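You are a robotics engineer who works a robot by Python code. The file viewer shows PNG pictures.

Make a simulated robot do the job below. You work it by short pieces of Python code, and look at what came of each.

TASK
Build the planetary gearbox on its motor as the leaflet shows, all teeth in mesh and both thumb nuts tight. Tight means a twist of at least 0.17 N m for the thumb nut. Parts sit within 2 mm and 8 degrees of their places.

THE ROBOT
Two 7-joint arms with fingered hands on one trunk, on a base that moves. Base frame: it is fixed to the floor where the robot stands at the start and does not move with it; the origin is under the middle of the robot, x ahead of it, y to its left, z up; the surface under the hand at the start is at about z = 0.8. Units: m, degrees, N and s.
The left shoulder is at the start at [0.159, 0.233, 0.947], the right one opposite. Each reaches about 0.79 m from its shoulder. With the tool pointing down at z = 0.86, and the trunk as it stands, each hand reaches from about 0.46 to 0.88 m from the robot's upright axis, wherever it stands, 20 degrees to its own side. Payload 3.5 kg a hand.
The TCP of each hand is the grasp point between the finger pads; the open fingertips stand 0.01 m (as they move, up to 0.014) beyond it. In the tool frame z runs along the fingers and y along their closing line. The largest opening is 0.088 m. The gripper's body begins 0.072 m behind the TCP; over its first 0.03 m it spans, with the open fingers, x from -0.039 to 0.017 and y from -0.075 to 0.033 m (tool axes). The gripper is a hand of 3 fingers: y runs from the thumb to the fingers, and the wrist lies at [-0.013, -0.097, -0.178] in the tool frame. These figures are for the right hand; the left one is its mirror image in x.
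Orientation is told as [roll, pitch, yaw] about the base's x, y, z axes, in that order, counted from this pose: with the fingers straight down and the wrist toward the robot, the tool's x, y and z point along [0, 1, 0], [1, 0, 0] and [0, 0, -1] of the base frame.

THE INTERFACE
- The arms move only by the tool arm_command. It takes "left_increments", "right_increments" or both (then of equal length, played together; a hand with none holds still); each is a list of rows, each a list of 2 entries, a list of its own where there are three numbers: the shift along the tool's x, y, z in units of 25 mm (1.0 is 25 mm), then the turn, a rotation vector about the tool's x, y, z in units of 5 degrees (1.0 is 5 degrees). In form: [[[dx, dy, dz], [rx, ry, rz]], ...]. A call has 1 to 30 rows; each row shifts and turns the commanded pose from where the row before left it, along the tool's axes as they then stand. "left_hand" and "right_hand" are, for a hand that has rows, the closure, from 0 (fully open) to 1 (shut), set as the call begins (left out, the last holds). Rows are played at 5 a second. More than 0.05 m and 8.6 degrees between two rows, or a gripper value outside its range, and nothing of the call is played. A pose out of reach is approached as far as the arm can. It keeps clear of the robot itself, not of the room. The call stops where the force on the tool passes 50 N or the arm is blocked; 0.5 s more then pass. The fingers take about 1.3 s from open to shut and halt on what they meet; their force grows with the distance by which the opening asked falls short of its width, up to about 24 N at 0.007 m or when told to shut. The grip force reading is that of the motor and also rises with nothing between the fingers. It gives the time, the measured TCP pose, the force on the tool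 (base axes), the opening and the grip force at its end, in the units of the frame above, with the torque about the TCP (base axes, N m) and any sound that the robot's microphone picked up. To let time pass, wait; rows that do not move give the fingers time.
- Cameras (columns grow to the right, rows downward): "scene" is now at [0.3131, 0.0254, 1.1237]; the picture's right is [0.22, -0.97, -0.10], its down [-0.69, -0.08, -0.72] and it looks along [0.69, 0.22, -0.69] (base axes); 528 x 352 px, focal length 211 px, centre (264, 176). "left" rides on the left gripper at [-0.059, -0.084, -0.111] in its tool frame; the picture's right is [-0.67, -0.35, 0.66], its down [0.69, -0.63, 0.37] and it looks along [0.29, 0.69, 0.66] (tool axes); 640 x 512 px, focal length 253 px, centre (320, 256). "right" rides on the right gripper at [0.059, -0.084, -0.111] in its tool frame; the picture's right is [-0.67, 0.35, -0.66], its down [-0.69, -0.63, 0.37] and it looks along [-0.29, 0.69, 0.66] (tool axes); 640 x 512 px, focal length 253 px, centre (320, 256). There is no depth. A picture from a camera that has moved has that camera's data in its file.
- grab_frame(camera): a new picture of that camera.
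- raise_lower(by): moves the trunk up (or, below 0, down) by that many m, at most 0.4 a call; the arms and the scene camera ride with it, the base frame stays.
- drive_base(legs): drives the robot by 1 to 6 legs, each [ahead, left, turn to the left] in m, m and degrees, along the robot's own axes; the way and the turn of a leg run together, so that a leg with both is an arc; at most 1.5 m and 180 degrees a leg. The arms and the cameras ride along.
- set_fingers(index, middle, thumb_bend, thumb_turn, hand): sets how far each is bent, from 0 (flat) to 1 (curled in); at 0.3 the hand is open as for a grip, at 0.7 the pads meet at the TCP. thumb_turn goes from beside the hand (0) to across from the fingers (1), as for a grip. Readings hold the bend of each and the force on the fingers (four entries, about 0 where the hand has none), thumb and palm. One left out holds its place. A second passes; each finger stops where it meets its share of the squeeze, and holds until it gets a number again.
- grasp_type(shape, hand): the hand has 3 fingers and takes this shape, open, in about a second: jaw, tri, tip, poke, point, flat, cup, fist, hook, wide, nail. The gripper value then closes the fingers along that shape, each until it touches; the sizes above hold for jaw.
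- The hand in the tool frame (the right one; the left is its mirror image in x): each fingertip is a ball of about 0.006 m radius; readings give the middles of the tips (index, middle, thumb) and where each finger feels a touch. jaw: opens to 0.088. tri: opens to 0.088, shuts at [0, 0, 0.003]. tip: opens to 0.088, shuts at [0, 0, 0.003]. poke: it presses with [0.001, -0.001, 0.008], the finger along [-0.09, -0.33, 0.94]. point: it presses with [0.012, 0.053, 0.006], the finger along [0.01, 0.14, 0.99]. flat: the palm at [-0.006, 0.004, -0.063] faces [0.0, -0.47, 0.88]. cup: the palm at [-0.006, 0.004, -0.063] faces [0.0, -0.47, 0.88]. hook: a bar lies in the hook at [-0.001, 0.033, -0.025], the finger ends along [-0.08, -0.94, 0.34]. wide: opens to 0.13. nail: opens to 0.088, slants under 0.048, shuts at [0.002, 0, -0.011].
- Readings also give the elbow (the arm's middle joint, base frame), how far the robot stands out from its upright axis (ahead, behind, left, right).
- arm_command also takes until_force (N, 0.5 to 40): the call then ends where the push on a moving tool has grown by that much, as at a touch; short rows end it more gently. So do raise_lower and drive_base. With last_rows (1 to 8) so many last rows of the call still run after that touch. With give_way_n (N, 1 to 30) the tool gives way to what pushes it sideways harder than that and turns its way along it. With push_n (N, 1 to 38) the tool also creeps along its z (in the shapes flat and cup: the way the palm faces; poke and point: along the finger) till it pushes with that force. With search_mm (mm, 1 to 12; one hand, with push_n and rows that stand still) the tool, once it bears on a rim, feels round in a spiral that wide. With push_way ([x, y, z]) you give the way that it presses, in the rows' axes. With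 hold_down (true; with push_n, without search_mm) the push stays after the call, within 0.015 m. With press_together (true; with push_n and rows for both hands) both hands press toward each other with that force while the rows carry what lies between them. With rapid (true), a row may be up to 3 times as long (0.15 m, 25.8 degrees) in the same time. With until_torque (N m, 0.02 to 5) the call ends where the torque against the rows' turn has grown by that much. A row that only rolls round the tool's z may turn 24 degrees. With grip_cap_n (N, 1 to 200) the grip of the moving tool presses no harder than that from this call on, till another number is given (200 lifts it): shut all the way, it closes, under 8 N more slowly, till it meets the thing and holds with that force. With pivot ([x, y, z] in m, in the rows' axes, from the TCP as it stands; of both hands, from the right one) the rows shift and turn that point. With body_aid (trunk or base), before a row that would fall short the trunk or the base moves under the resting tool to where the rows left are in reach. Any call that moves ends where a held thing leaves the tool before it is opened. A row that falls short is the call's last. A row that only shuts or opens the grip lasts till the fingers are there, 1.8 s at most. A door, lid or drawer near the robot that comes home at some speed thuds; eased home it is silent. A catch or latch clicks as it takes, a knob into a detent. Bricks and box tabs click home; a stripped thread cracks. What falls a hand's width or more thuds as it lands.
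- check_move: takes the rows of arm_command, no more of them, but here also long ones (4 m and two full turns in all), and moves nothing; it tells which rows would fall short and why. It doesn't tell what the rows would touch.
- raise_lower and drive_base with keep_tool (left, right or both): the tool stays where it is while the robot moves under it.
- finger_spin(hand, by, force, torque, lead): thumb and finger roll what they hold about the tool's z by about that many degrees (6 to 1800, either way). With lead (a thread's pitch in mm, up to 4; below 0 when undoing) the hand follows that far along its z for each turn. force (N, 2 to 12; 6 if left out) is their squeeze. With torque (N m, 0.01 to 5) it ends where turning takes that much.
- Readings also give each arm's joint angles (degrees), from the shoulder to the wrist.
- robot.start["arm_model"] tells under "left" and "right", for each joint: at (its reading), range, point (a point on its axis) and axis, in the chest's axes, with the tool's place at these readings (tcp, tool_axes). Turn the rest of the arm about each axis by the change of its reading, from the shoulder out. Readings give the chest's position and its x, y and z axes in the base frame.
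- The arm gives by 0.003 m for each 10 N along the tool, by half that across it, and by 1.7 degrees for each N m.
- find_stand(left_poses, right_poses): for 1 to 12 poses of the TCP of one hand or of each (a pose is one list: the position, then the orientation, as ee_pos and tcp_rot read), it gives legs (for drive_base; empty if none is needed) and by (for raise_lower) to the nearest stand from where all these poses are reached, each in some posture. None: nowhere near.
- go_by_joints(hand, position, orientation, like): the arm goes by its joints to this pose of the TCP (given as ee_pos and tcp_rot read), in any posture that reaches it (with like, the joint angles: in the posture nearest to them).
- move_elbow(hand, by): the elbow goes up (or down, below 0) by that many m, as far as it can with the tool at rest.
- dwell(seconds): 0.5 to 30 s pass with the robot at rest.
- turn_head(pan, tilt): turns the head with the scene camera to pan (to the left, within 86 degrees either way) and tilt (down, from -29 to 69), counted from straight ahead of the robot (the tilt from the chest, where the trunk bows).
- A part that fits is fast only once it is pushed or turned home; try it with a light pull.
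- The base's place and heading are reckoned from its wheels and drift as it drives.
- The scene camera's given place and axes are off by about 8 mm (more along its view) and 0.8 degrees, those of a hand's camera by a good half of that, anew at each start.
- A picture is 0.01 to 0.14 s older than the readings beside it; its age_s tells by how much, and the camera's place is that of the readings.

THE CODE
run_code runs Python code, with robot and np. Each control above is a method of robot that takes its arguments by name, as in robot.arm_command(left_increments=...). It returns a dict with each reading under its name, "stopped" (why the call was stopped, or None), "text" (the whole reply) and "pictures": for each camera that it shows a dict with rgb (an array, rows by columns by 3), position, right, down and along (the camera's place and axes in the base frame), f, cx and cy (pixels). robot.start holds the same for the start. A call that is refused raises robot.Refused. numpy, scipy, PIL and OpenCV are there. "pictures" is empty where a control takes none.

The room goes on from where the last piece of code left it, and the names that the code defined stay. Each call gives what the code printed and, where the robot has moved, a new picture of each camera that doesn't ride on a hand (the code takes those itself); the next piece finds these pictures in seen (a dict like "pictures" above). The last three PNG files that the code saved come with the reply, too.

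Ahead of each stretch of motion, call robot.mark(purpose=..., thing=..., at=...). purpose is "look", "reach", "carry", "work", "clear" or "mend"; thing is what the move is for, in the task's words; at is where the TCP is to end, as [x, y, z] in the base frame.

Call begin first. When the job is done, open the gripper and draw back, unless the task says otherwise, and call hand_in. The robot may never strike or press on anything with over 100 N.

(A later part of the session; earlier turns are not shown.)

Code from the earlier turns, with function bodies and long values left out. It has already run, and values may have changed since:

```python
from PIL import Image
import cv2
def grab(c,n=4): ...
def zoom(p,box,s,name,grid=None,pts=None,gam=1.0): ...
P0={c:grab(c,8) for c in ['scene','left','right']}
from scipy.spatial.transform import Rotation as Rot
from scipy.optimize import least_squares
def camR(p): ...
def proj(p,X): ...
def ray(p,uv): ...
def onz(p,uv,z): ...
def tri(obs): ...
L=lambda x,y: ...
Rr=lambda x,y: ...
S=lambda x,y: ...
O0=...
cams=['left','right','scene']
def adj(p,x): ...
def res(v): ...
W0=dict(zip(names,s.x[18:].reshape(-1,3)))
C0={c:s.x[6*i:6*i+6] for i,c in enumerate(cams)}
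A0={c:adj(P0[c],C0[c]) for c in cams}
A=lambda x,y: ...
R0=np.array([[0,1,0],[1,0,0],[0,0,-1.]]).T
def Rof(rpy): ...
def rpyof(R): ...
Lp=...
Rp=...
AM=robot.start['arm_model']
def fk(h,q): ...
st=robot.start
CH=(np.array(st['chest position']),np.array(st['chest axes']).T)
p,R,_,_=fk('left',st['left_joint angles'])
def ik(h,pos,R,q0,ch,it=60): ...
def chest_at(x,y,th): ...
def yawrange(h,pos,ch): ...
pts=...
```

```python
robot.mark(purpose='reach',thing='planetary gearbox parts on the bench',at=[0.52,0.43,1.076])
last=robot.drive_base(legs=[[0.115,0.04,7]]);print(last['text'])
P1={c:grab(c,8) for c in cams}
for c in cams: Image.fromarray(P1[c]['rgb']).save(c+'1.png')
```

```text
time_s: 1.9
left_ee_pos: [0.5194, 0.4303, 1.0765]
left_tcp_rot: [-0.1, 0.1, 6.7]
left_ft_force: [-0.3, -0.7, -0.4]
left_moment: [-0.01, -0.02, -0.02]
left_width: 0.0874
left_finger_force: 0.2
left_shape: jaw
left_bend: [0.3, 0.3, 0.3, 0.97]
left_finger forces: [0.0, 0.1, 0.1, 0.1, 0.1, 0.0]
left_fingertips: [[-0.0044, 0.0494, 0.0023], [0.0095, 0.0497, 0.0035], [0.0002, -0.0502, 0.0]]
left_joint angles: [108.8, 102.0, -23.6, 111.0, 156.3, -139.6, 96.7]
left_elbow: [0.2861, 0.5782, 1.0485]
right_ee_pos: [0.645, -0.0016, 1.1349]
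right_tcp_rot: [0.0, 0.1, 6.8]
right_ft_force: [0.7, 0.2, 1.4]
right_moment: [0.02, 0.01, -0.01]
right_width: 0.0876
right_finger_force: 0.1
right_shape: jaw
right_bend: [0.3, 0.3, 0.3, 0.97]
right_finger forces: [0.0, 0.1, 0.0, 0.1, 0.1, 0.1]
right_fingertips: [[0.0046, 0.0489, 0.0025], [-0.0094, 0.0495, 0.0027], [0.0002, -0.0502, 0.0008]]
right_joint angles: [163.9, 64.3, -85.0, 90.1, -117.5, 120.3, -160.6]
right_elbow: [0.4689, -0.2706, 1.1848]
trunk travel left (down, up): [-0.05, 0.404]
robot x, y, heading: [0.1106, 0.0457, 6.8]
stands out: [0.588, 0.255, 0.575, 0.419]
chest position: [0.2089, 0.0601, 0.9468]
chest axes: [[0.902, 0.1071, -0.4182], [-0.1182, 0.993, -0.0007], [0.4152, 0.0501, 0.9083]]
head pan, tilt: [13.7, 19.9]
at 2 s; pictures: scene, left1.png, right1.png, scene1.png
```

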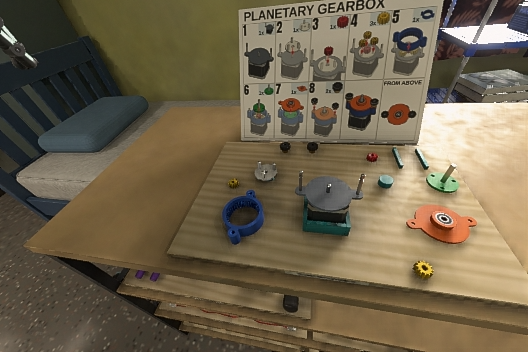

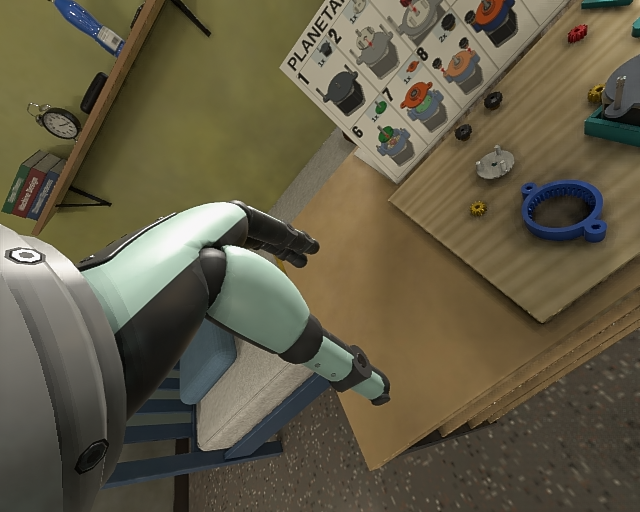

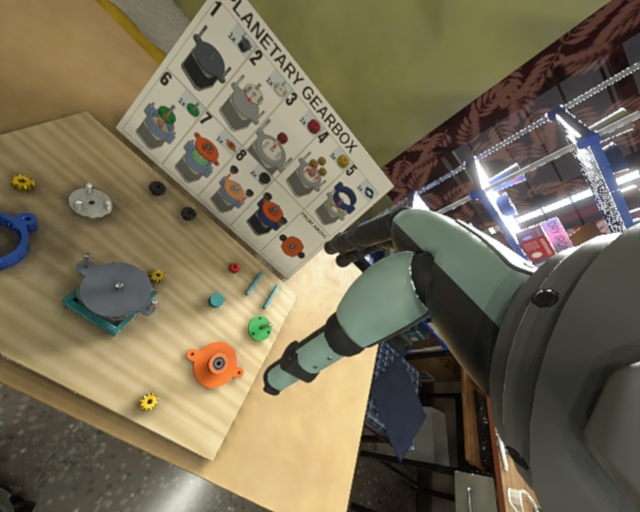

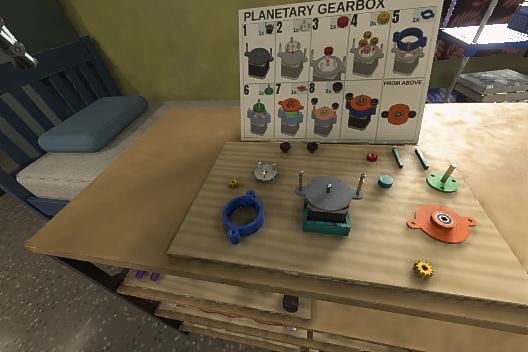

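```python
from scipy.spatial.transform import Slerp
def pose(h,r=None):
    r=r or last
    return np.array(r[h+'_ee_pos']),Rof(r[h+'_tcp_rot'])
def plan(p0,Rs,wps,step=0.035,rstep=7.0,n=None,rnd=0.03):
    # smooth path through waypoints [(pos,R)], eased at both ends
    Ps=[np.array(p0)]+[np.array(w[0],float) for w in wps];Rl=[Rs]+[w[1] for w in wps]
    seg=[max(np.linalg.norm(Ps[i+1]-Ps[i])/step,np.degrees(Rot.from_matrix(Rl[i].T@Rl[i+1]).magnitude())/rstep,1e-6) for i in range(len(wps))]
    s=np.r_[0,np.cumsum(seg)];T=s[-1]
    if n is None: n=max(1,int(np.ceil(T*1.25+(1 if T>0.6 else 0))))
    w=np.ones(n)
    if n>=4: w[0]=w[-1]=0.45
    if n>=7: w[0]=w[-1]=0.35;w[1]=w[-2]=0.75
    u=np.clip(np.cumsum(w)/w.sum()*T,0,T);sl=Slerp(s,Rot.from_matrix(Rl));Ps=np.array(Ps)
    f=lambda x:np.array([np.interp(x,s,Ps[:,k]) for k in range(3)])
    out=[]
    for x in u:
        d=min(rnd/step,x,T-x)
        out.append((np.mean([f(x+d*a) for a in np.linspace(-1,1,9)],0),sl(x).as_matrix()))
    return out
def rows_of(p0,Rs,path):
    rows=[];p,R=np.array(p0),Rs
    for q,Q in path:
        rows.append([list(map(float,R.T@(q-p)/0.025)),list(map(float,np.degrees(Rot.from_matrix(R.T@Q).as_rotvec())/5))]);p,R=q,Q
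    return rows
def show(r,hs=('left','right')):
    print('t',r['time_s'],'stopped:',r['stopped'])
    for h in hs: print(h,r[h+'_ee_pos'],r[h+'_tcp_rot'],'F',r[h+'_ft_force'],'M',r[h+'_moment'],'w',r[h+'_width'],'grip',r[h+'_finger_force'],r[h+'_finger forces'],'tips',r[h+'_fingertips'])
    known=set(robot.start.keys())
    for k in r:
        if k not in known: print('  ',k,':',r[k])
def W(x,y,z,yaw,roll=0,pitch=0): return (np.array([x,y,z],float),Rof([roll,pitch,yaw]))
def go(left=None,right=None,lh=None,rh=None,step=0.035,rstep=7.0,n=None,rnd=0.03,hold=0,check=False,**kw):
    global last
    tg={h:w for h,w in(('left',left),('right',right)) if w is not None}
    if n is None: n=max(len(plan(*pose(h),w,step,rstep,None,rnd)) for h,w in tg.items())
    a={}
    for h,w in tg.items():
        a[h+'_increments']=rows_of(*pose(h),plan(*pose(h),w,step,rstep,n,rnd))+[[[0,0,0],[0,0,0]]]*hold
    if check: print(robot.check_move(**a)['text']);return
    if lh is not None:a['left_hand']=lh
    if rh is not None:a['right_hand']=rh
    last=robot.arm_command(**a,**kw);show(last,tuple(tg));return last
V={}
def snap(name,c,n=6):
    p=grab(c,n);p['cam']=c;p['rd']=last;V[name]=p;Image.fromarray(p['rgb']).save(name+'.png');return p
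for c in cams: P1[c]['cam']=c;P1[c]['rd']=last;V[c[0]+'1']=P1[c]
go(left=[W(0.62,0.30,0.97,-8),W(0.713,0.24,0.87,-15)],check=True)
robot.mark(purpose='reach',thing='planet carrier',at=[0.713,0.24,0.823])
go(left=[W(0.635,0.29,0.96,-10)],lh=0.2)
snap('l2','left');print(last['text'])
```

```text
every row is in reach
left fingertips at the last pose, as now bent (base frame): [[0.759, 0.223, 0.869], [0.764, 0.236, 0.868], [0.665, 0.253, 0.87]]
t 4.6 stopped: None
left [0.634, 0.2881, 0.9611] [0.2, 0.0, -9.6] F [0.3, 0.5, -0.2] M [0.02, 0.02, -0.02] w 0.0679 grip 0.1 [0.1, 0.0, 0.0, 0.0, 0.0, 0.0] tips [[-0.0049, 0.0414, 0.0035], [0.0088, 0.0418, 0.0033], [0.0006, -0.0424, 0.0027]]
   left joints allow a turn about the tool's z of : [80.0, -90.0]
time_s: 4.6
left_ee_pos: [0.634, 0.2881, 0.9611]
left_tcp_rot: [0.2, 0.0, -9.6]
left_ft_force: [0.3, 0.5, -0.2]
left_moment: [0.02, 0.02, -0.02]
left_width: 0.0679
left_finger_force: 0.1
left_shape: jaw
left_bend: [0.38, 0.38, 0.4, 0.98]
left_finger forces: [0.1, 0.0, 0.0, 0.0, 0.0, 0.0]
left_fingertips: [[-0.0049, 0.0414, 0.0035], [0.0088, 0.0418, 0.0033], [0.0006, -0.0424, 0.0027]]
left_joint angles: [98.2, 69.1, -26.5, 117.2, 125.7, -128.2, 94.2]
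left_elbow: [0.4375, 0.5244, 0.9752]
right_ee_pos: [0.6451, -0.0015, 1.1347]
right_tcp_rot: [0.0, 0.1, 6.8]
right_ft_force: [-0.8, 0.6, -0.7]
right_moment: [-0.01, 0.01, 0.02]
right_width: 0.0876
right_finger_force: 0.1
right_shape: jaw
right_bend: [0.3, 0.3, 0.3, 0.97]
right_finger forces: [0.0, 0.1, 0.0, 0.1, 0.0, 0.0]
right_fingertips: [[0.0046, 0.0489, 0.0025], [-0.0094, 0.0495, 0.0027], [0.0002, -0.0502, 0.0008]]
right_joint angles: [163.9, 64.3, -85.0, 90.1, -117.5, 120.4, -160.6]
right_elbow: [0.4694, -0.2691, 1.1838]
left joints allow a turn about the tool's z of: [80.0, -90.0]
trunk travel left (down, up): [-0.05, 0.404]
robot x, y, heading: [0.1105, 0.0456, 6.8]
stands out: [0.612, 0.255, 0.512, 0.419]
chest position: [0.2094, 0.06, 0.9469]
chest axes: [[0.9014, 0.1071, -0.4195], [-0.1181, 0.993, -0.0004], [0.4166, 0.0499, 0.9077]]
head pan, tilt: [13.7, 19.9]
at 5 s; pictures: scene, l2.png
```

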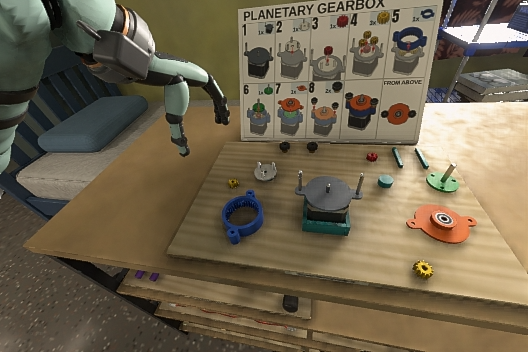

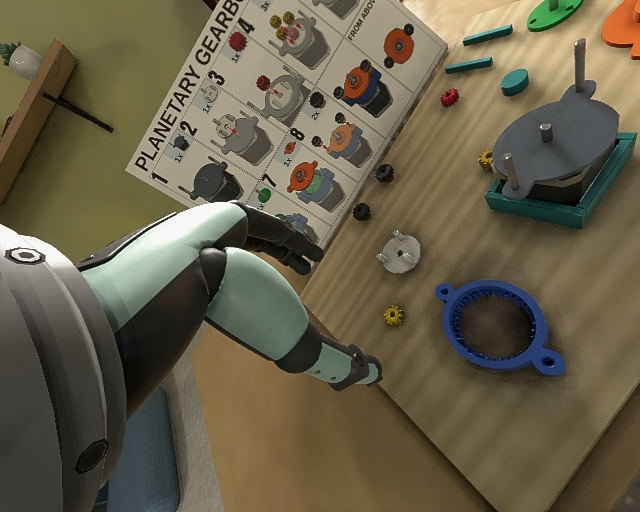

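```python
go(left=[W(0.711,0.240,0.875,-15)])
snap('l3','left')
zoom(V['l2'],(470,20,640,240),6,'a.png',10)
```

```text
t 6.3 stopped: None
left [0.7118, 0.2406, 0.8738] [0.0, 0.2, -15.4] F [0.4, -0.2, 0.2] M [0.01, -0.02, -0.03] w 0.0679 grip 0.1 [0.0, 0.0, 0.1, 0.0, 0.1, 0.1] tips [[-0.0049, 0.0414, 0.0035], [0.0088, 0.0418, 0.0033], [0.0006, -0.0424, 0.0027]]
   left joints allow a turn about the tool's z of : [100.0, -110.0]
at 6 s; pictures: scene, l3.png, a.png
```

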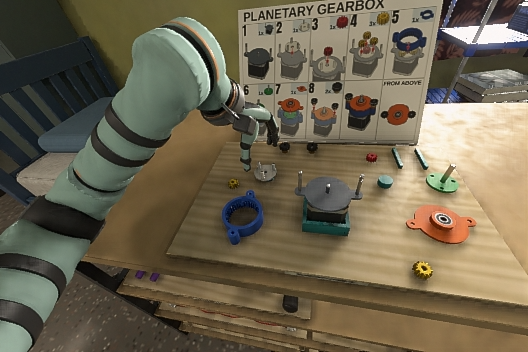

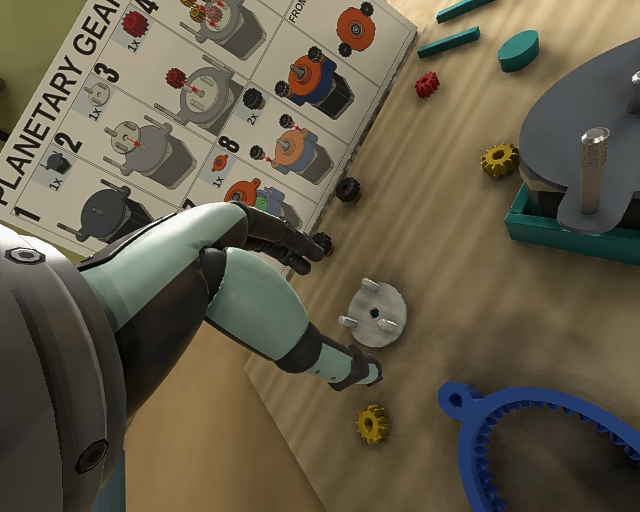

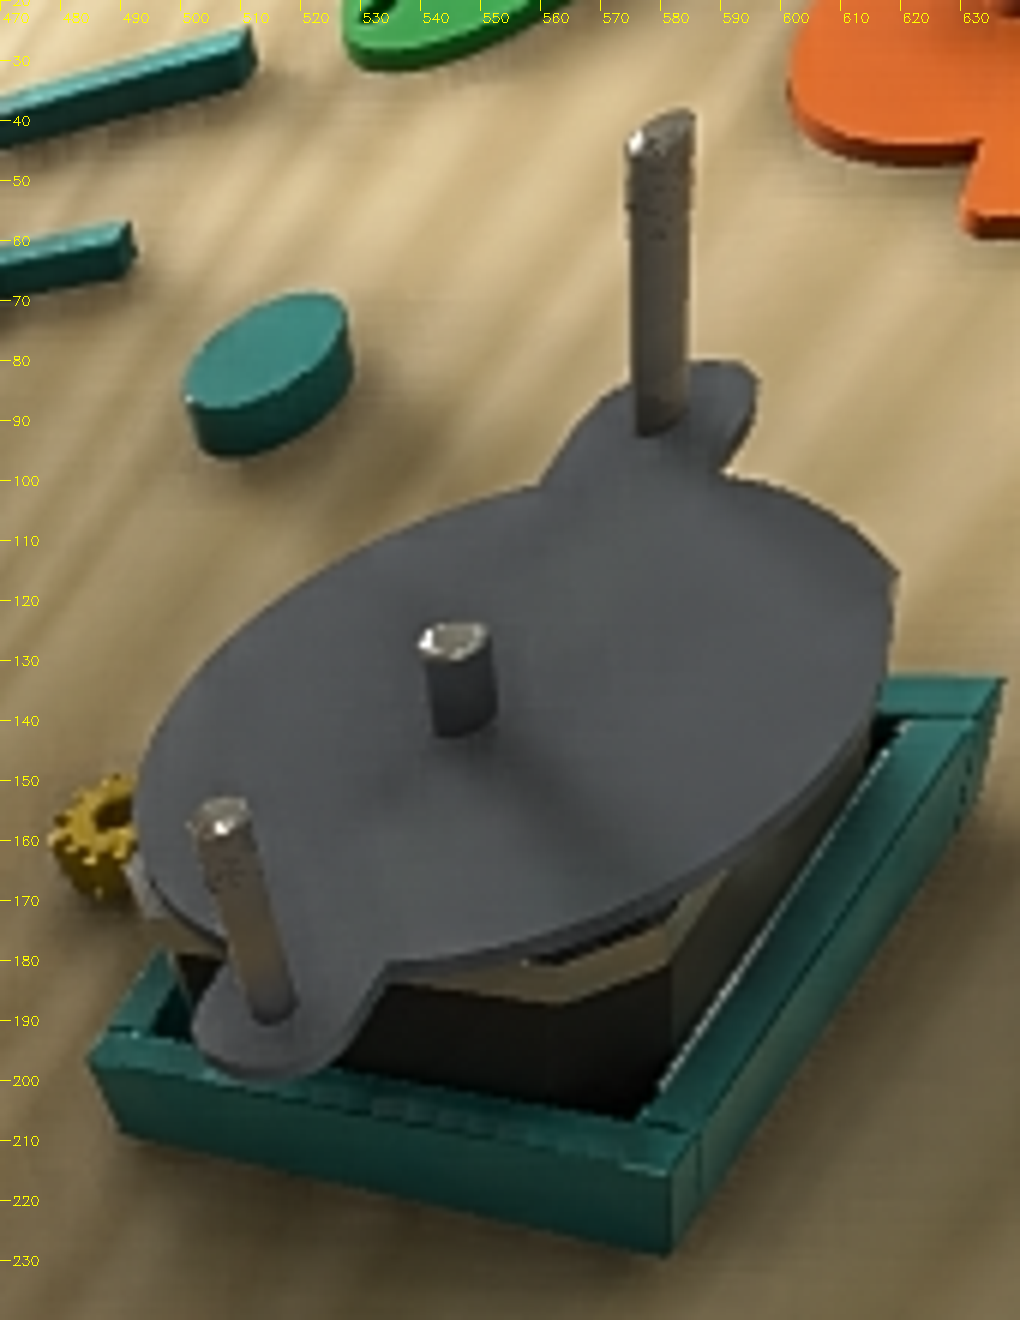

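```python
zoom(V['l3'],(320,260,430,460),7,'a.png',10)
zoom(V['l3'],(470,60,640,270),6,'b.png',10)
zoom(V['l3'],(290,160,380,290),9,'c.png',10)
```

```text
at 6 s; pictures: a.png, b.png, c.png
```

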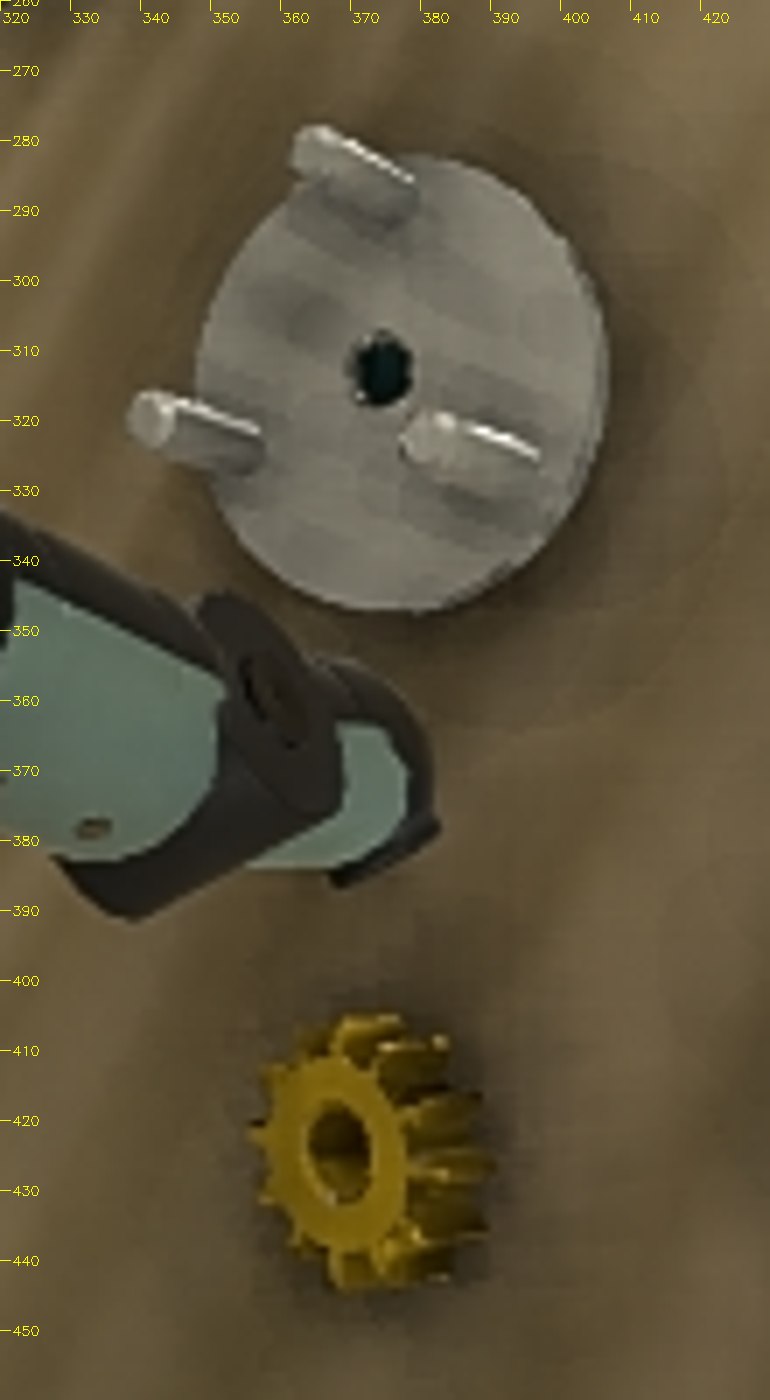

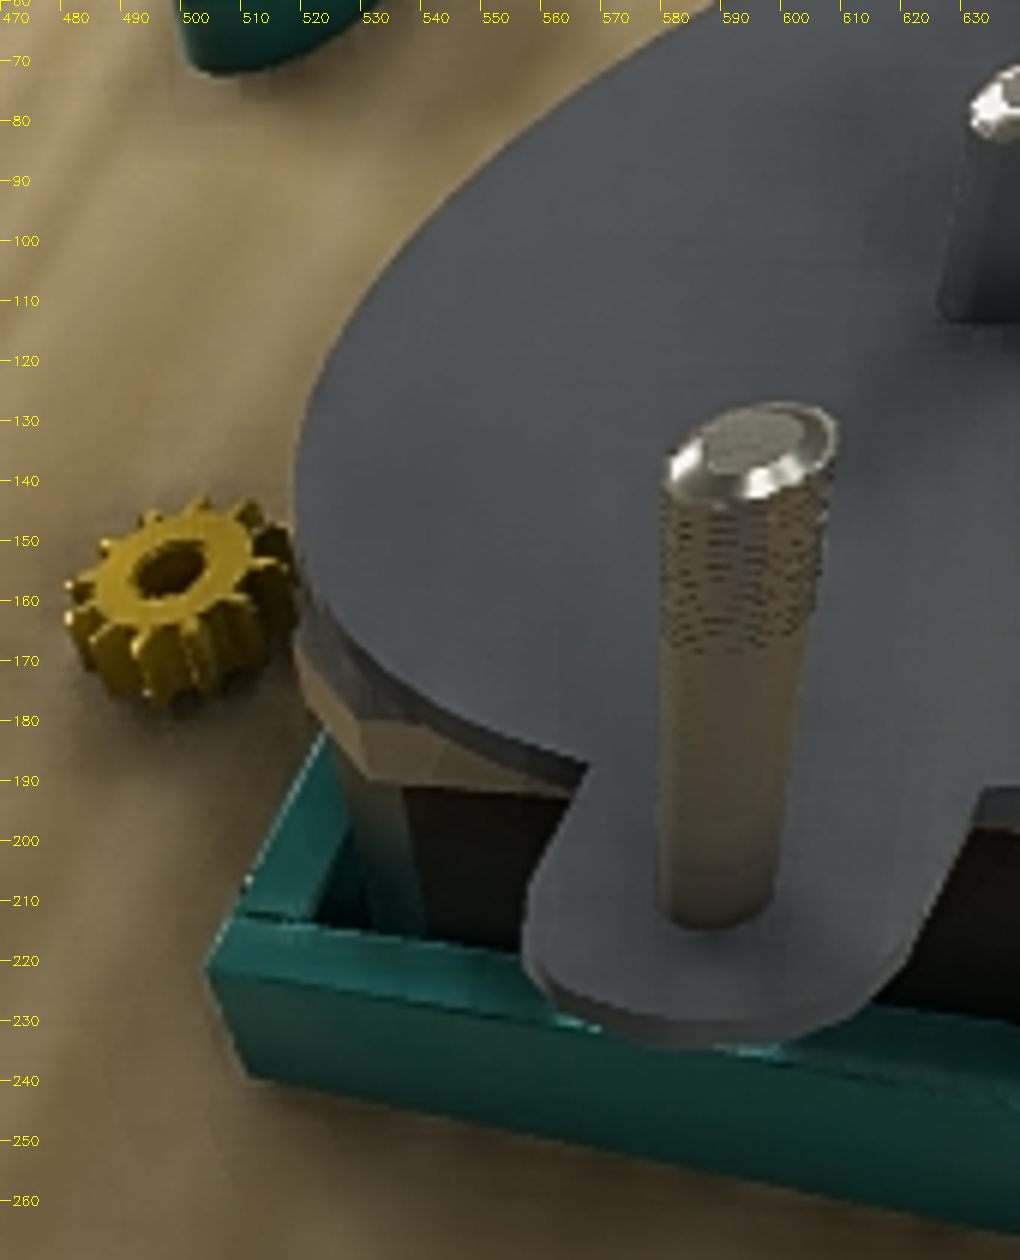

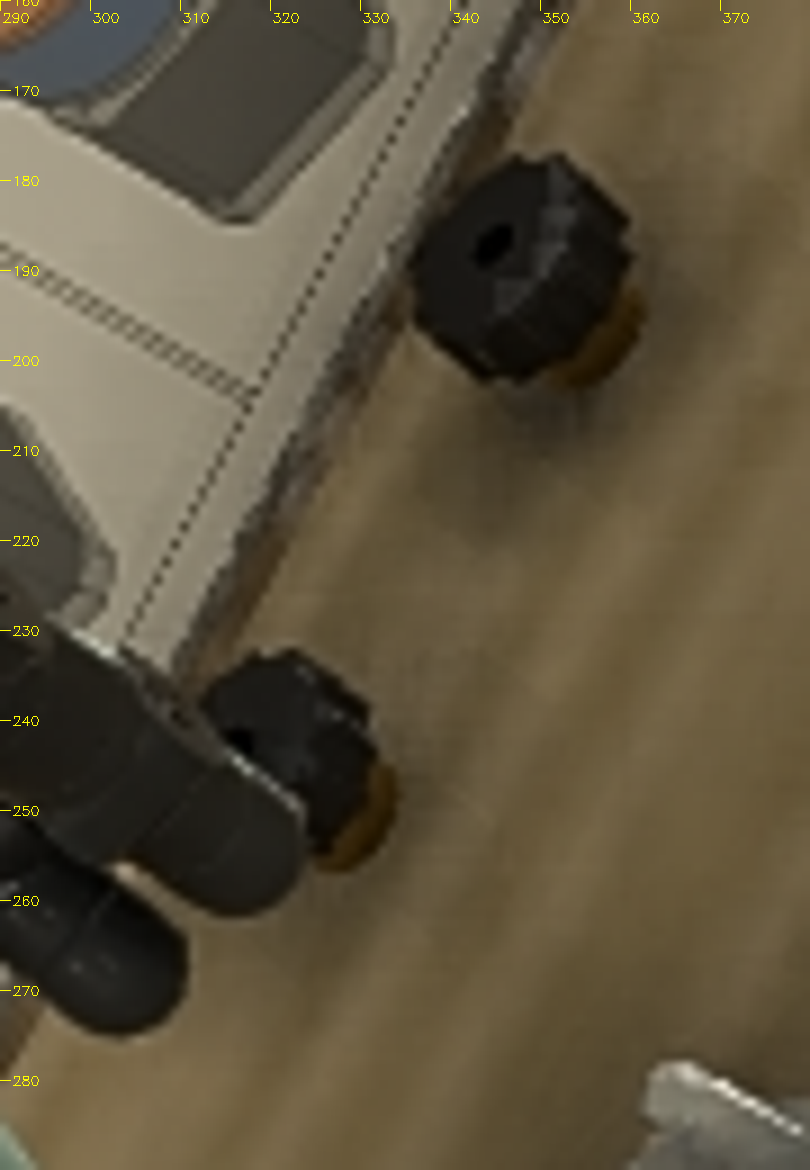

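```python
for c in cams: P0[c]['cam']=c;P0[c]['rd']=robot.start;V[c[0]+'0']=P0[c]
CAL={c:C0[c].copy() for c in cams};DV={}
def cv(n):
    p=V[n];return adj(p,CAL[p['cam']]+DV.get(n,0))
def ortho(p,o,half,res,ex=(0,-1,0),ey=(-1,0,0),interp=cv2.INTER_CUBIC):
    hx,hy=(half,half) if np.isscalar(half) else half
    a=(np.arange(int(round(2*hx/res)))+.5)*res-hx;b=(np.arange(int(round(2*hy/res)))+.5)*res-hy
    X=np.array(o)+a[None,:,None]*np.array(ex)+b[:,None,None]*np.array(ey)
    uv=(proj(p,X)-0.5).astype(np.float32)
    return cv2.remap(p['rgb'],uv[...,0],uv[...,1],interp)
BL=np.array([0.8385,0.3539,0.7994]);BR=np.array([0.9053,-0.0582,0.8005]);TL=np.array([0.9911,0.3799,1.0593])
lex=(BR-BL)/np.linalg.norm(BR-BL);ley=BL-TL;ley-=lex*(lex@ley);ley/=np.linalg.norm(ley);LO=(BR+TL)/2
ims=[ortho(cv(n),LO,(0.22,0.16),0.001,lex,ley) for n in ['l0','l1','l2','l3','r0','r1','s0','s1']]
ims.append(ims[0]*0)
Image.fromarray(np.vstack([np.hstack(ims[i:i+3]) for i in(0,3,6)])).save('a.png')
ims=[ortho(cv(n),[0.70,0.11,0.822],(0.24,0.16),0.001) for n in ['l0','l1','l2','l3','r0','r1','s0','s1']]
ims.append(ims[0]*0)
Image.fromarray(np.vstack([np.hstack(ims[i:i+3]) for i in(0,3,6)])).save('b.png')
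pt,Rt=pose('left');print(proj(V['l3'],pt+np.array(last['left_fingertips'])@Rt.T))
```

```text
[[312.5711 257.5503]
 [299.6068 270.1016]
 [361.2517 375.937 ]]
at 6 s; pictures: a.png, b.png
```

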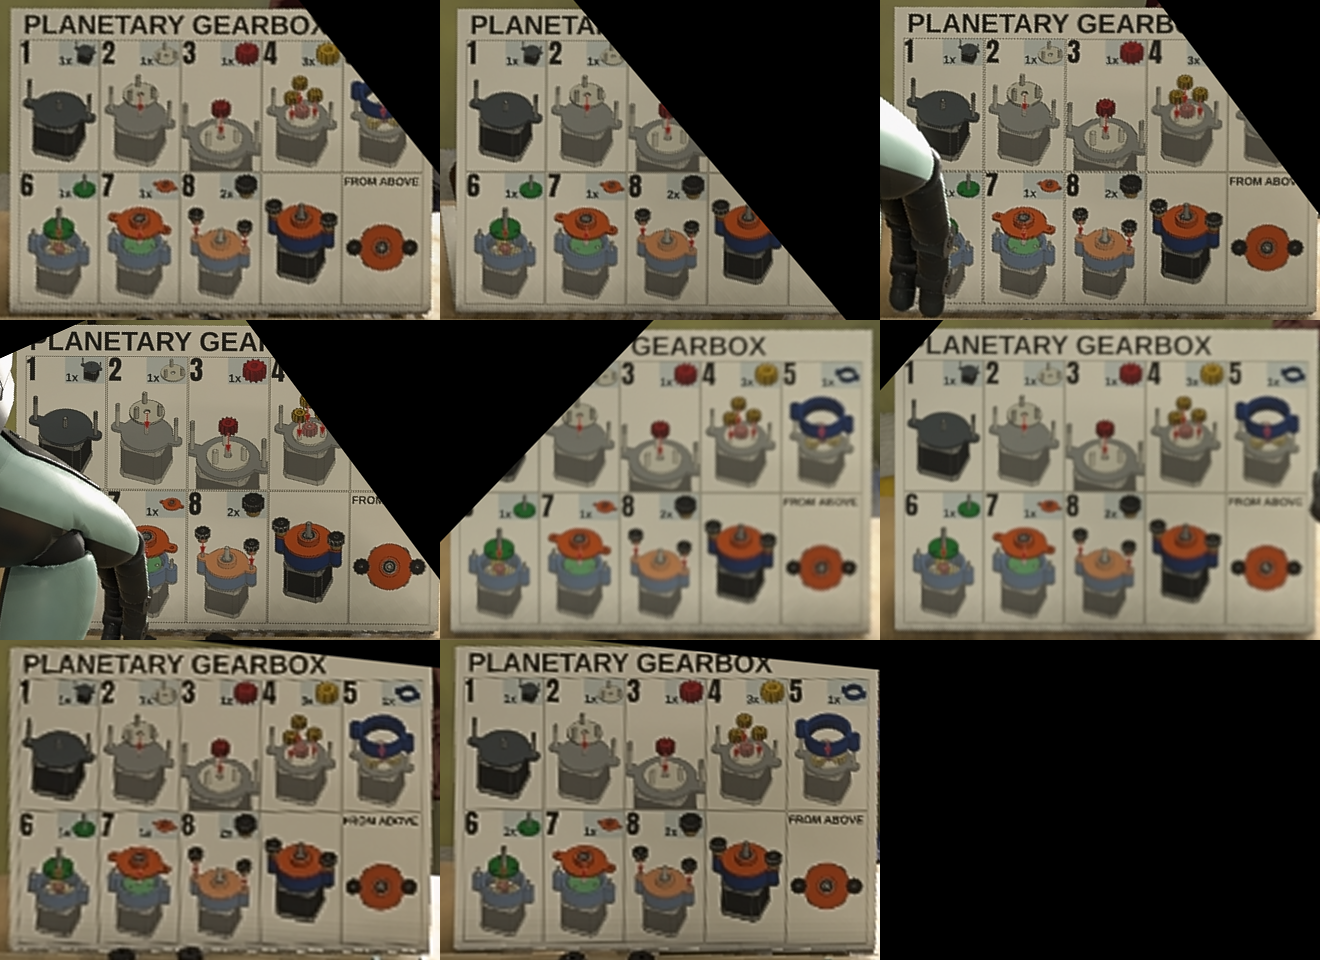

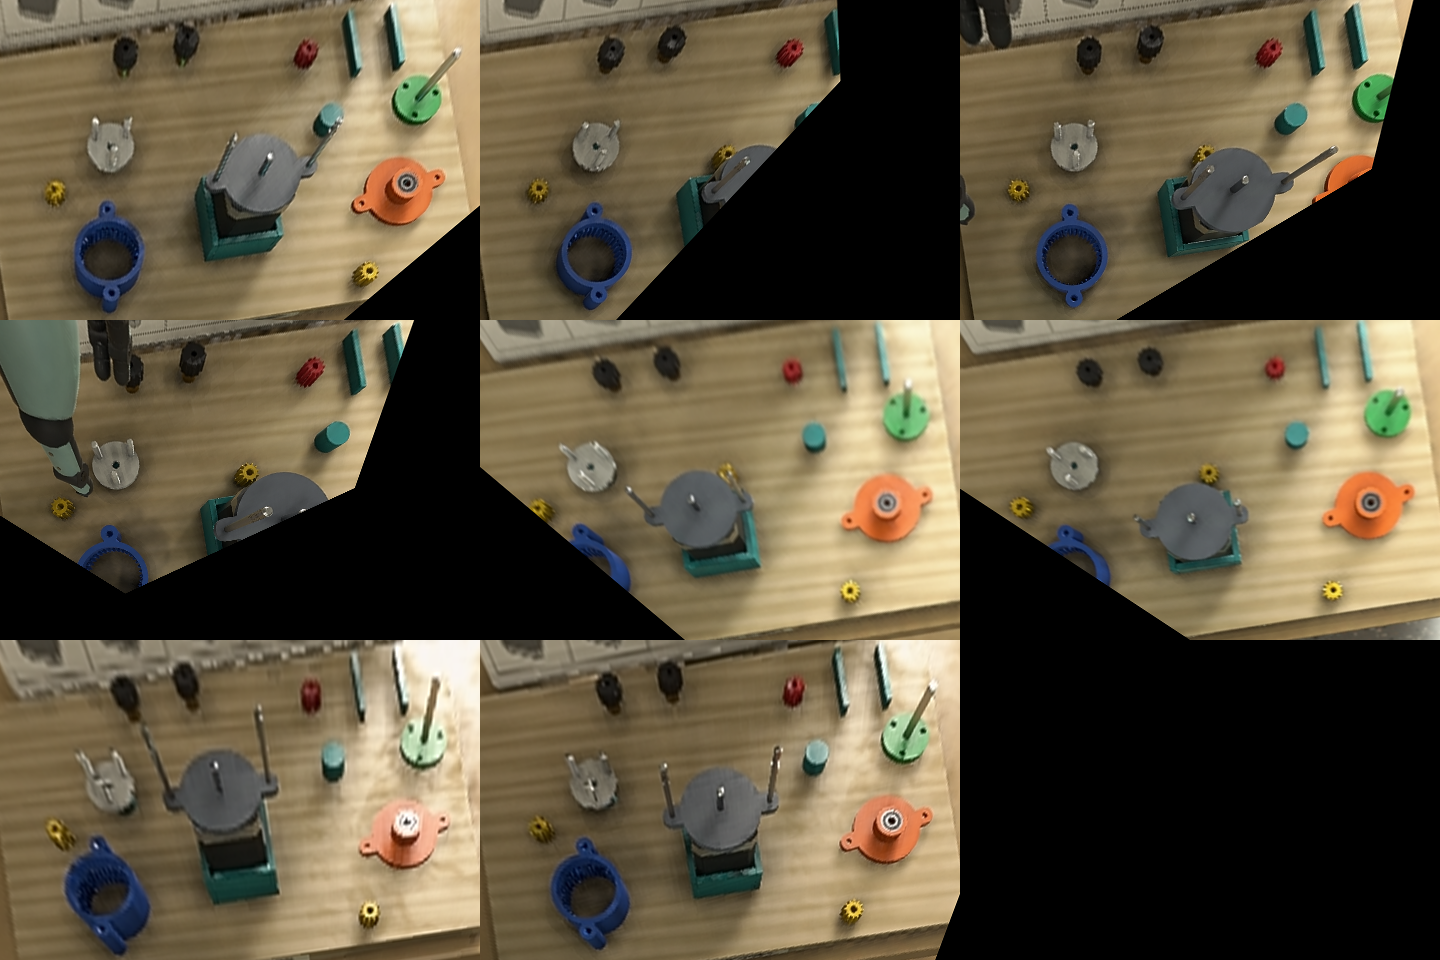

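```python
gray=lambda a:cv2.cvtColor(a,cv2.COLOR_RGB2GRAY).astype(np.float32)
LH=(0.22,0.16);LRES=0.0005
TPL=gray(ortho(cv('r1'),LO,LH,LRES,lex,ley))
mask=np.zeros(TPL.shape,np.uint8);mask[55:585,60:815]=1
LP=cv2.goodFeaturesToTrack(cv2.GaussianBlur(TPL,(0,0),3),70,0.03,40,mask=mask,blockSize=15)[:,0].astype(int)
def subpk(m):
    j,i=np.unravel_index(m.argmax(),m.shape)
    if not(0<i<m.shape[1]-1 and 0<j<m.shape[0]-1): return None
    dx=.5*(m[j,i-1]-m[j,i+1])/(m[j,i-1]-2*m[j,i]+m[j,i+1]);dy=.5*(m[j-1,i]-m[j+1,i])/(m[j-1,i]-2*m[j,i]+m[j+1,i])
    return i+dx,j+dy,m[j,i]
OB={}
def leafmatch(n):
    p=cv(n);g=gray(ortho(p,LO,LH,LRES,lex,ley));ok=g>0
    if p['cam']=='left': g=cv2.GaussianBlur(g,(0,0),2.5)
    h=22;s=20;A_=[];B_=[];K=[]
    for k,(x,y) in enumerate(LP):
        if min(x,y)<h+s: continue
        w=g[y-h-s:y+h+s,x-h-s:x+h+s]
        if w.shape!=(2*(h+s),)*2: continue
        r=subpk(cv2.matchTemplate(w,TPL[y-h:y+h,x-h:x+h],cv2.TM_CCOEFF_NORMED))
        if r is None or r[2]<0.93: continue
        X,Y=x+r[0]-s,y+r[1]-s
        if not ok[int(Y)-h-3:int(Y)+h+3,int(X)-h-3:int(X)+h+3].all(): continue
        A_.append((x,y));B_.append((X,Y));K.append(k)
    if len(K)<6: return 0
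    H,m=cv2.findHomography(np.float32(A_),np.float32(B_),cv2.RANSAC,1.5)
    for k,(X,Y),o in zip(K,B_,m[:,0]):
        if o: OB.setdefault(f'lf{k}',{})[n]=proj(p,LO+lex*(X*LRES-LH[0])+ley*(Y*LRES-LH[1]))
    return int(m.sum())
for n in V: print(n,leafmatch(n))
for n in O0:
    for v,uv in zip(['l0','r0','s0'],O0[n]):
        if uv: OB.setdefault(n,{})[v]=np.array(uv)
WP=dict(W0);WP['planetM']=np.array([0.707,0.108,0.82])
def montage(n,feats,name,half=14,s=8,cols=6):
    p=cv(n);tiles=[];org={}
    for f in feats:
        uv=proj(p,WP[f]);H_,W_=p['rgb'].shape[:2]
        if not(2<uv[0]<W_-2 and 2<uv[1]<H_-2): continue
        x0,y0=int(uv[0])-half,int(uv[1])-half
        a=np.array(Image.fromarray(p['rgb']).crop((x0,y0,x0+2*half,y0+2*half)).resize((2*half*s,)*2,Image.BICUBIC))
        a=np.ascontiguousarray((255*(a/255.)**0.75).astype(np.uint8))
        cv2.circle(a,(int((uv[0]-x0)*s),int((uv[1]-y0)*s)),2,(255,0,255),-1);cv2.putText(a,f,(2,12),0,0.45,(0,255,255),1)
        k=len(tiles);org[f]=(x0-(k%cols)*2*half,y0-(k//cols)*2*half,s);tiles.append(a)
    while len(tiles)%cols: tiles.append(tiles[0]*0)
    Image.fromarray(np.vstack([np.hstack(tiles[i:i+cols]) for i in range(0,len(tiles),cols)])).save(name);ORG[n]=org
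ORG={}
def pick(n,**kw):
    for f,(x,y) in kw.items():
        x0,y0,s=ORG[n][f];OB.setdefault(f,{})[n]=np.array([x0+x/s,y0+y/s])
F=['shaft_top','studL_top','studR_top','green_top','cover','coverL','coverR','planetR','planetL','planetM','sun','nutR','nutL','carrier','ringF','ringN','puck','gh1','gh2','gh3','cp1','cp2','cp3']
montage('l2',F,'a.png');montage('l3',F,'b.png',half=18,s=7,cols=5);montage('r1',F,'c.png')
```

```text
l1 38
r1 68
s1 66
l2 52
l3 41
l0 62
r0 50
s0 64
at 6 s; pictures: a.png, b.png, c.png
```

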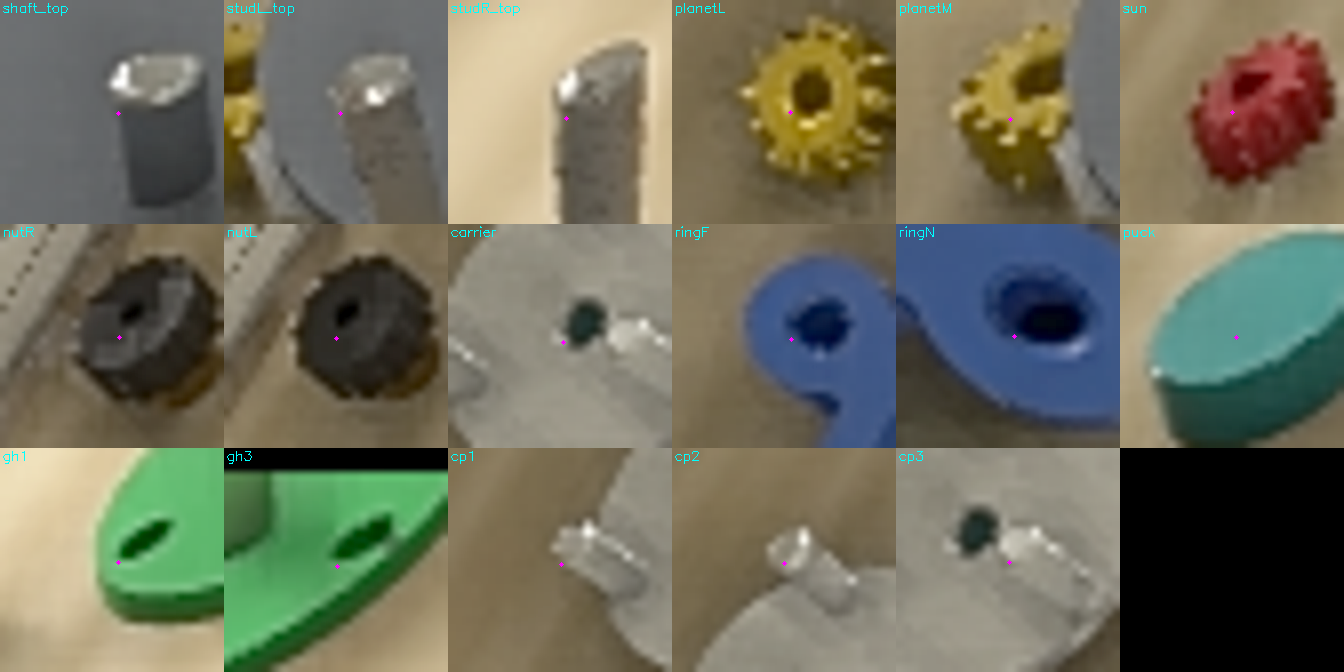

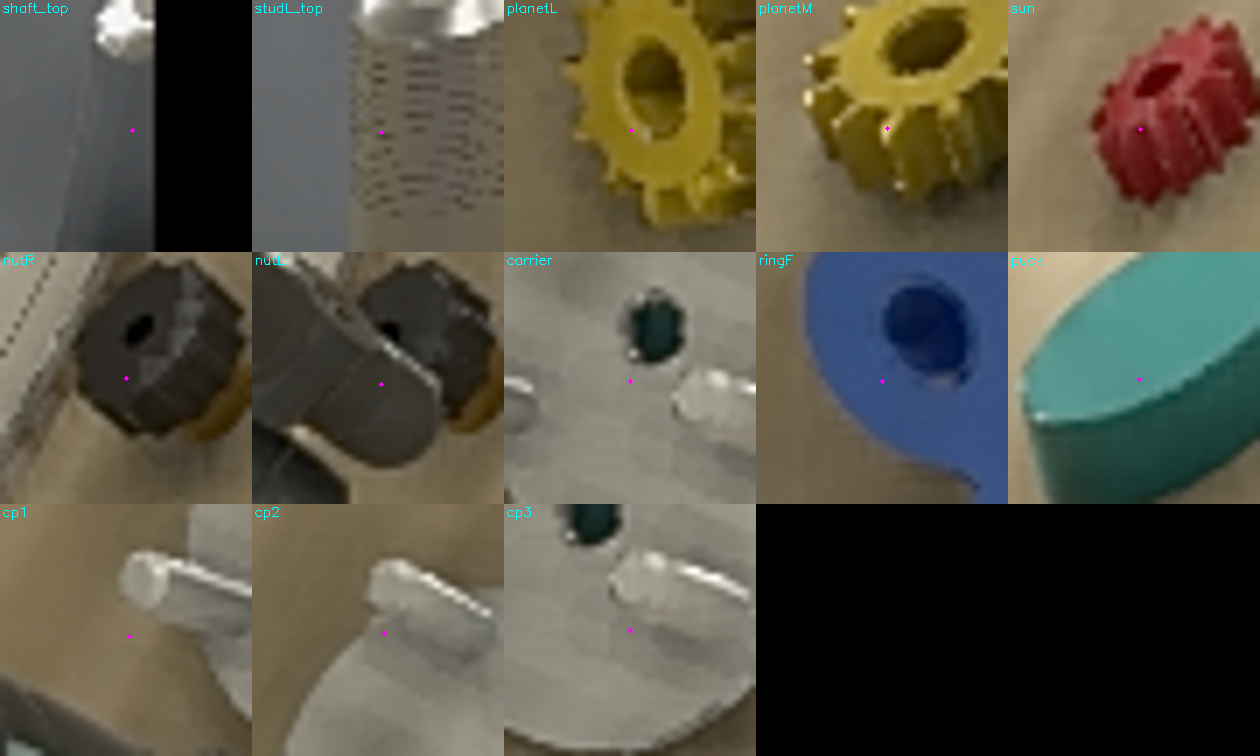

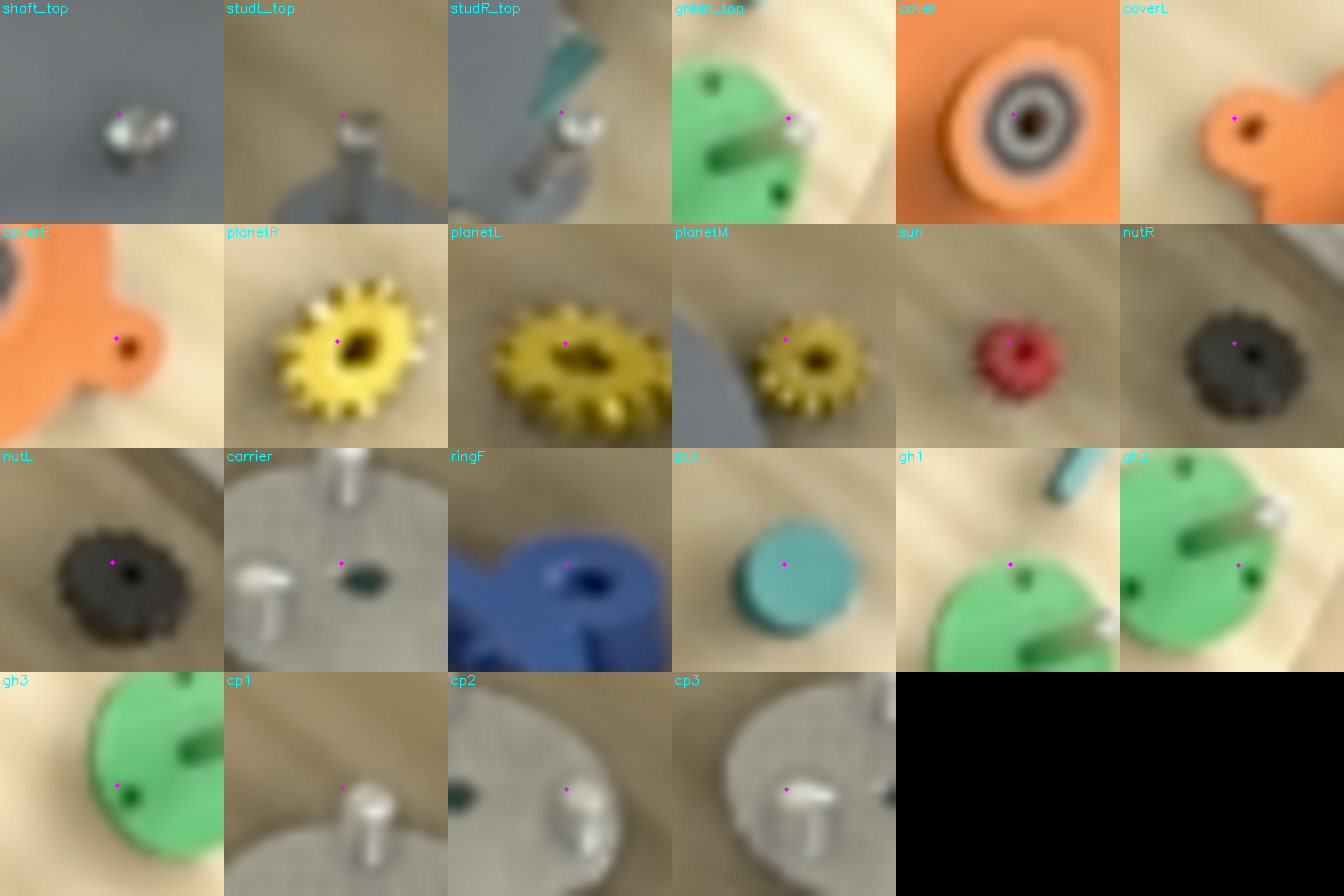

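```python
pick('l2',shaft_top=(157,76),studL_top=(373,77),studR_top=(600,72),planetL=(811,92),planetM=(1040,78),sun=(1250,85),nutR=(132,311),nutL=(346,313),carrier=(584,324),ringF=(819,324),ringN=(1038,313),puck=(1259,309),gh1=(145,540),gh3=(362,539),cp1=(570,541),cp2=(787,549),cp3=(1021,543))
pick('l3',planetL=(654,90),planetM=(927,43),sun=(1160,79),nutR=(139,329),carrier=(654,327),ringF=(927,332),cp1=(143,581),cp2=(389,581),cp3=(631,580))
OB['studL_top']['l3']=np.array([470+755/6,60+441/6])
pick('r1',shaft_top=(140,130),studL_top=(358,131),studR_top=(582,127),green_top=(799,130),cover=(1031,123),coverL=(1251,129),coverR=(128,348),planetR=(357,347),planetL=(582,359),planetM=(817,360),sun=(1025,352),nutR=(1253,355),nutL=(132,573),carrier=(364,581),ringF=(586,580),puck=(801,573),gh1=(1024,578),gh2=(1252,578),gh3=(131,797),cp1=(370,799),cp2=(586,796),cp3=(807,793))
MOUNT={'left':None}
TIPS=[('l3',0,(316.4,254.7)),('l3',1,(303,267.2))]
from scipy.sparse import lil_matrix
def fadj(p,x,drift=None):
    R=camR(p);pos=p['position']+R@x[:3];R=R@Rot.from_rotvec(x[3:6]).as_matrix()
    if drift is not None:
        D=Rot.from_rotvec([0,0,drift[2]]).as_matrix();pos=D@pos+[drift[0],drift[1],0];R=D@R
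    return pos,R
def BA(sp=0.0003,sr=0.07,verbose=True):
    vs=[v for v in V if any(v in o for o in OB.values())];fs=[f for f in OB if len(OB[f])>=2]
    X0=np.array([tri([(cv(v),uv) for v,uv in OB[f].items()]) for f in fs])
    idx={v:[j for j,f in enumerate(fs) if v in OB[f]] for v in vs}
    uvs={v:np.array([OB[fs[j]][v] for j in idx[v]]) for v in vs}
    sg={v:np.array([0.2 if fs[j].startswith('lf') else (0.6 if v[1:]=='0' else 0.35) for j in idx[v]])[:,None] for v in vs}
    nv=len(vs);o=21+6*nv
    def res(z):
        X=z[o:].reshape(-1,3);r=[]
        for i,c in enumerate(cams):
            k=1 if c=='scene' else .55;r.append(z[6*i:6*i+6]/np.r_[[0.005*k]*3,[np.radians(.5*k)]*3])
        r.append(z[18:21]/[0.005,0.005,0.01])
        for i,v in enumerate(vs):
            p=V[v];d=z[21+6*i:27+6*i];k=cams.index(p['cam'])
            r.append(d/np.r_[[sp]*3,[np.radians(sr)]*3])
            pos,R=fadj(p,z[6*k:6*k+6]+d,z[18:21] if v[1:]=='0' else None)
            Y=(X[idx[v]]-pos)@R;e=(p['f']*Y[:,:2]/Y[:,2:]+[p['cx'],p['cy']]-uvs[v])/sg[v]
            r.append((e/(1+(e/2.5)**2)**.25).ravel())
        for v,t,uv in TIPS:
            p=V[v];h=p['cam'];k=cams.index(h);pt,Rt=pose(h,p['rd']);pos,R=fadj(p,z[6*k:6*k+6])
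            Y=(pt+Rt@np.array(p['rd'][h+'_fingertips'][t])-pos)@R;r.append((p['f']*Y[:2]/Y[2]+[p['cx'],p['cy']]-uv)/TIPSIG)
        return np.concatenate(r)
    z0=np.r_[np.concatenate([CAL[c] for c in cams]),np.zeros(3+6*nv),X0.ravel()]
    s=least_squares(res,z0,x_scale=0.001,method='lm',max_nfev=20*len(z0))
    z=s.x;cov=np.linalg.inv(s.jac.T@s.jac);sd=np.sqrt(np.diag(cov))
    for i,c in enumerate(cams): CAL[c]=z[6*i:6*i+6].copy();print(c,CAL[c]*1000,'+-',(sd[6*i:6*i+6]*1000).round(1))
    print('drift',z[18:21],'rms',np.sqrt(np.mean(s.fun**2)))
    for i,v in enumerate(vs):
        DV[v]=z[21+6*i:27+6*i].copy()
        if verbose: print(v,(DV[v]*1000).round(1))
    for j,f in enumerate(fs):
        WP[f]=z[o+3*j:o+3*j+3].copy()
        if verbose and not f.startswith('lf'): print(f,WP[f],(sd[o+3*j:o+3*j+3]*1000).round(1),len(OB[f]))
    print('tips',s.fun[-2*len(TIPS):]*TIPSIG)
TIPSIG=1.0
import time;t=time.time();BA();print(time.time()-t)
```

```text
left [-1.3468  3.2711  1.6294  7.8415 -6.3473 -0.1524] +- [0.5 0.6 1.8 2.  1.5 2. ]
right [ 0.9367 -1.8483 -6.2104 -1.216   0.1513 -1.2515] +- [1.  1.1 1.4 1.8 2.1 2.3]
scene [ 3.0008  4.675   9.4176  9.3559 -1.4058  0.4055] +- [1.  1.1 1.7 2.3 2.2 2.2]
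drift [-0.0009 -0.0017 -0.0035] rms 0.37486638826523394
l1 [-0.2  0.1 -0.1 -0.6 -0.9 -1.1]
r1 [-0.1 -0.   0.1 -0.4 -0.1 -0.3]
s1 [ 0.   0.1  0.  -0.6 -0.   0.2]
l2 [ 0.3 -1.1  0.1  0.9  0.3  1.1]
l3 [-0.1  0.8 -0.1  0.6  0.   0. ]
l0 [ 0.1  0.1  0.1 -0.2  0.3 -0. ]
r0 [ 0.1  0.  -0.2  0.3  0.1  0.2]
s0 [-0.  -0.1  0.   0.8  0.  -0.2]
shaft_top [0.6474 0.1105 0.8832] [1.5 0.6 1.5] 5
shaft_base [0.6478 0.1108 0.8699] [1.7 0.8 1.8] 3
studL_top [0.6411 0.1507 0.9075] [1.5 0.6 1.4] 6
studL_base [0.6417 0.1514 0.8701] [1.7 0.8 1.8] 3
studR_top [0.6538 0.0694 0.907 ] [1.5 0.7 1.5] 5
studR_base [0.6555 0.0689 0.8688] [1.8 0.8 1.8] 3
green_top [ 0.7721 -0.0793  0.8528] [2.  1.1 2. ] 4
green_base [ 0.7742 -0.0803  0.8137] [2.4 1.4 2.2] 3
cover [ 0.678  -0.0599  0.8232] [1.7 1.  2. ] 4
coverR [ 0.6916 -0.0989  0.8143] [1.7 1.1 2. ] 4
coverL [ 0.6649 -0.0208  0.8141] [1.6 0.9 2. ] 4
planetR [ 0.5906 -0.0222  0.8218] [1.5 0.8 1.9] 4
sun [0.8164 0.0364 0.8215] [1.9 0.9 1.6] 6
nutR [0.8196 0.1612 0.8286] [1.9 0.7 1.6] 6
nutL [0.8095 0.2226 0.8273] [2.  0.8 1.8] 5
carrier [0.7146 0.2373 0.8244] [1.7 0.7 1.8] 6
planetL [0.6745 0.2936 0.8215] [1.7 0.8 1.8] 6
ringF [0.6453 0.2421 0.8324] [1.6 0.7 1.7] 6
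ringN [0.5631 0.2389 0.8336] [1.5 0.7 2.1] 3
puck [0.7476 0.0143 0.8213] [1.7 0.8 1.7] 5
gh1 [ 0.7851 -0.0666  0.8148] [1.8 1.1 1.7] 5
gh2 [ 0.7783 -0.0972  0.8146] [2.  1.2 2.1] 4
gh3 [ 0.7552 -0.0757  0.8147] [1.8 1.  1.7] 5
cp1 [0.7232 0.254  0.8401] [1.8 0.7 1.7] 6
cp2 [0.7251 0.2222 0.8406] [1.8 0.7 1.7] 6
cp3 [0.6976 0.2366 0.8396] [1.7 0.7 1.7] 6
planetM [0.7094 0.1032 0.8205] [1.6 0.7 1.7] 3
tips [-0.3564  0.1606 -0.0801  0.4265]
4.706796169281006
at 6 s; pictures: none, as the robot has not moved
```

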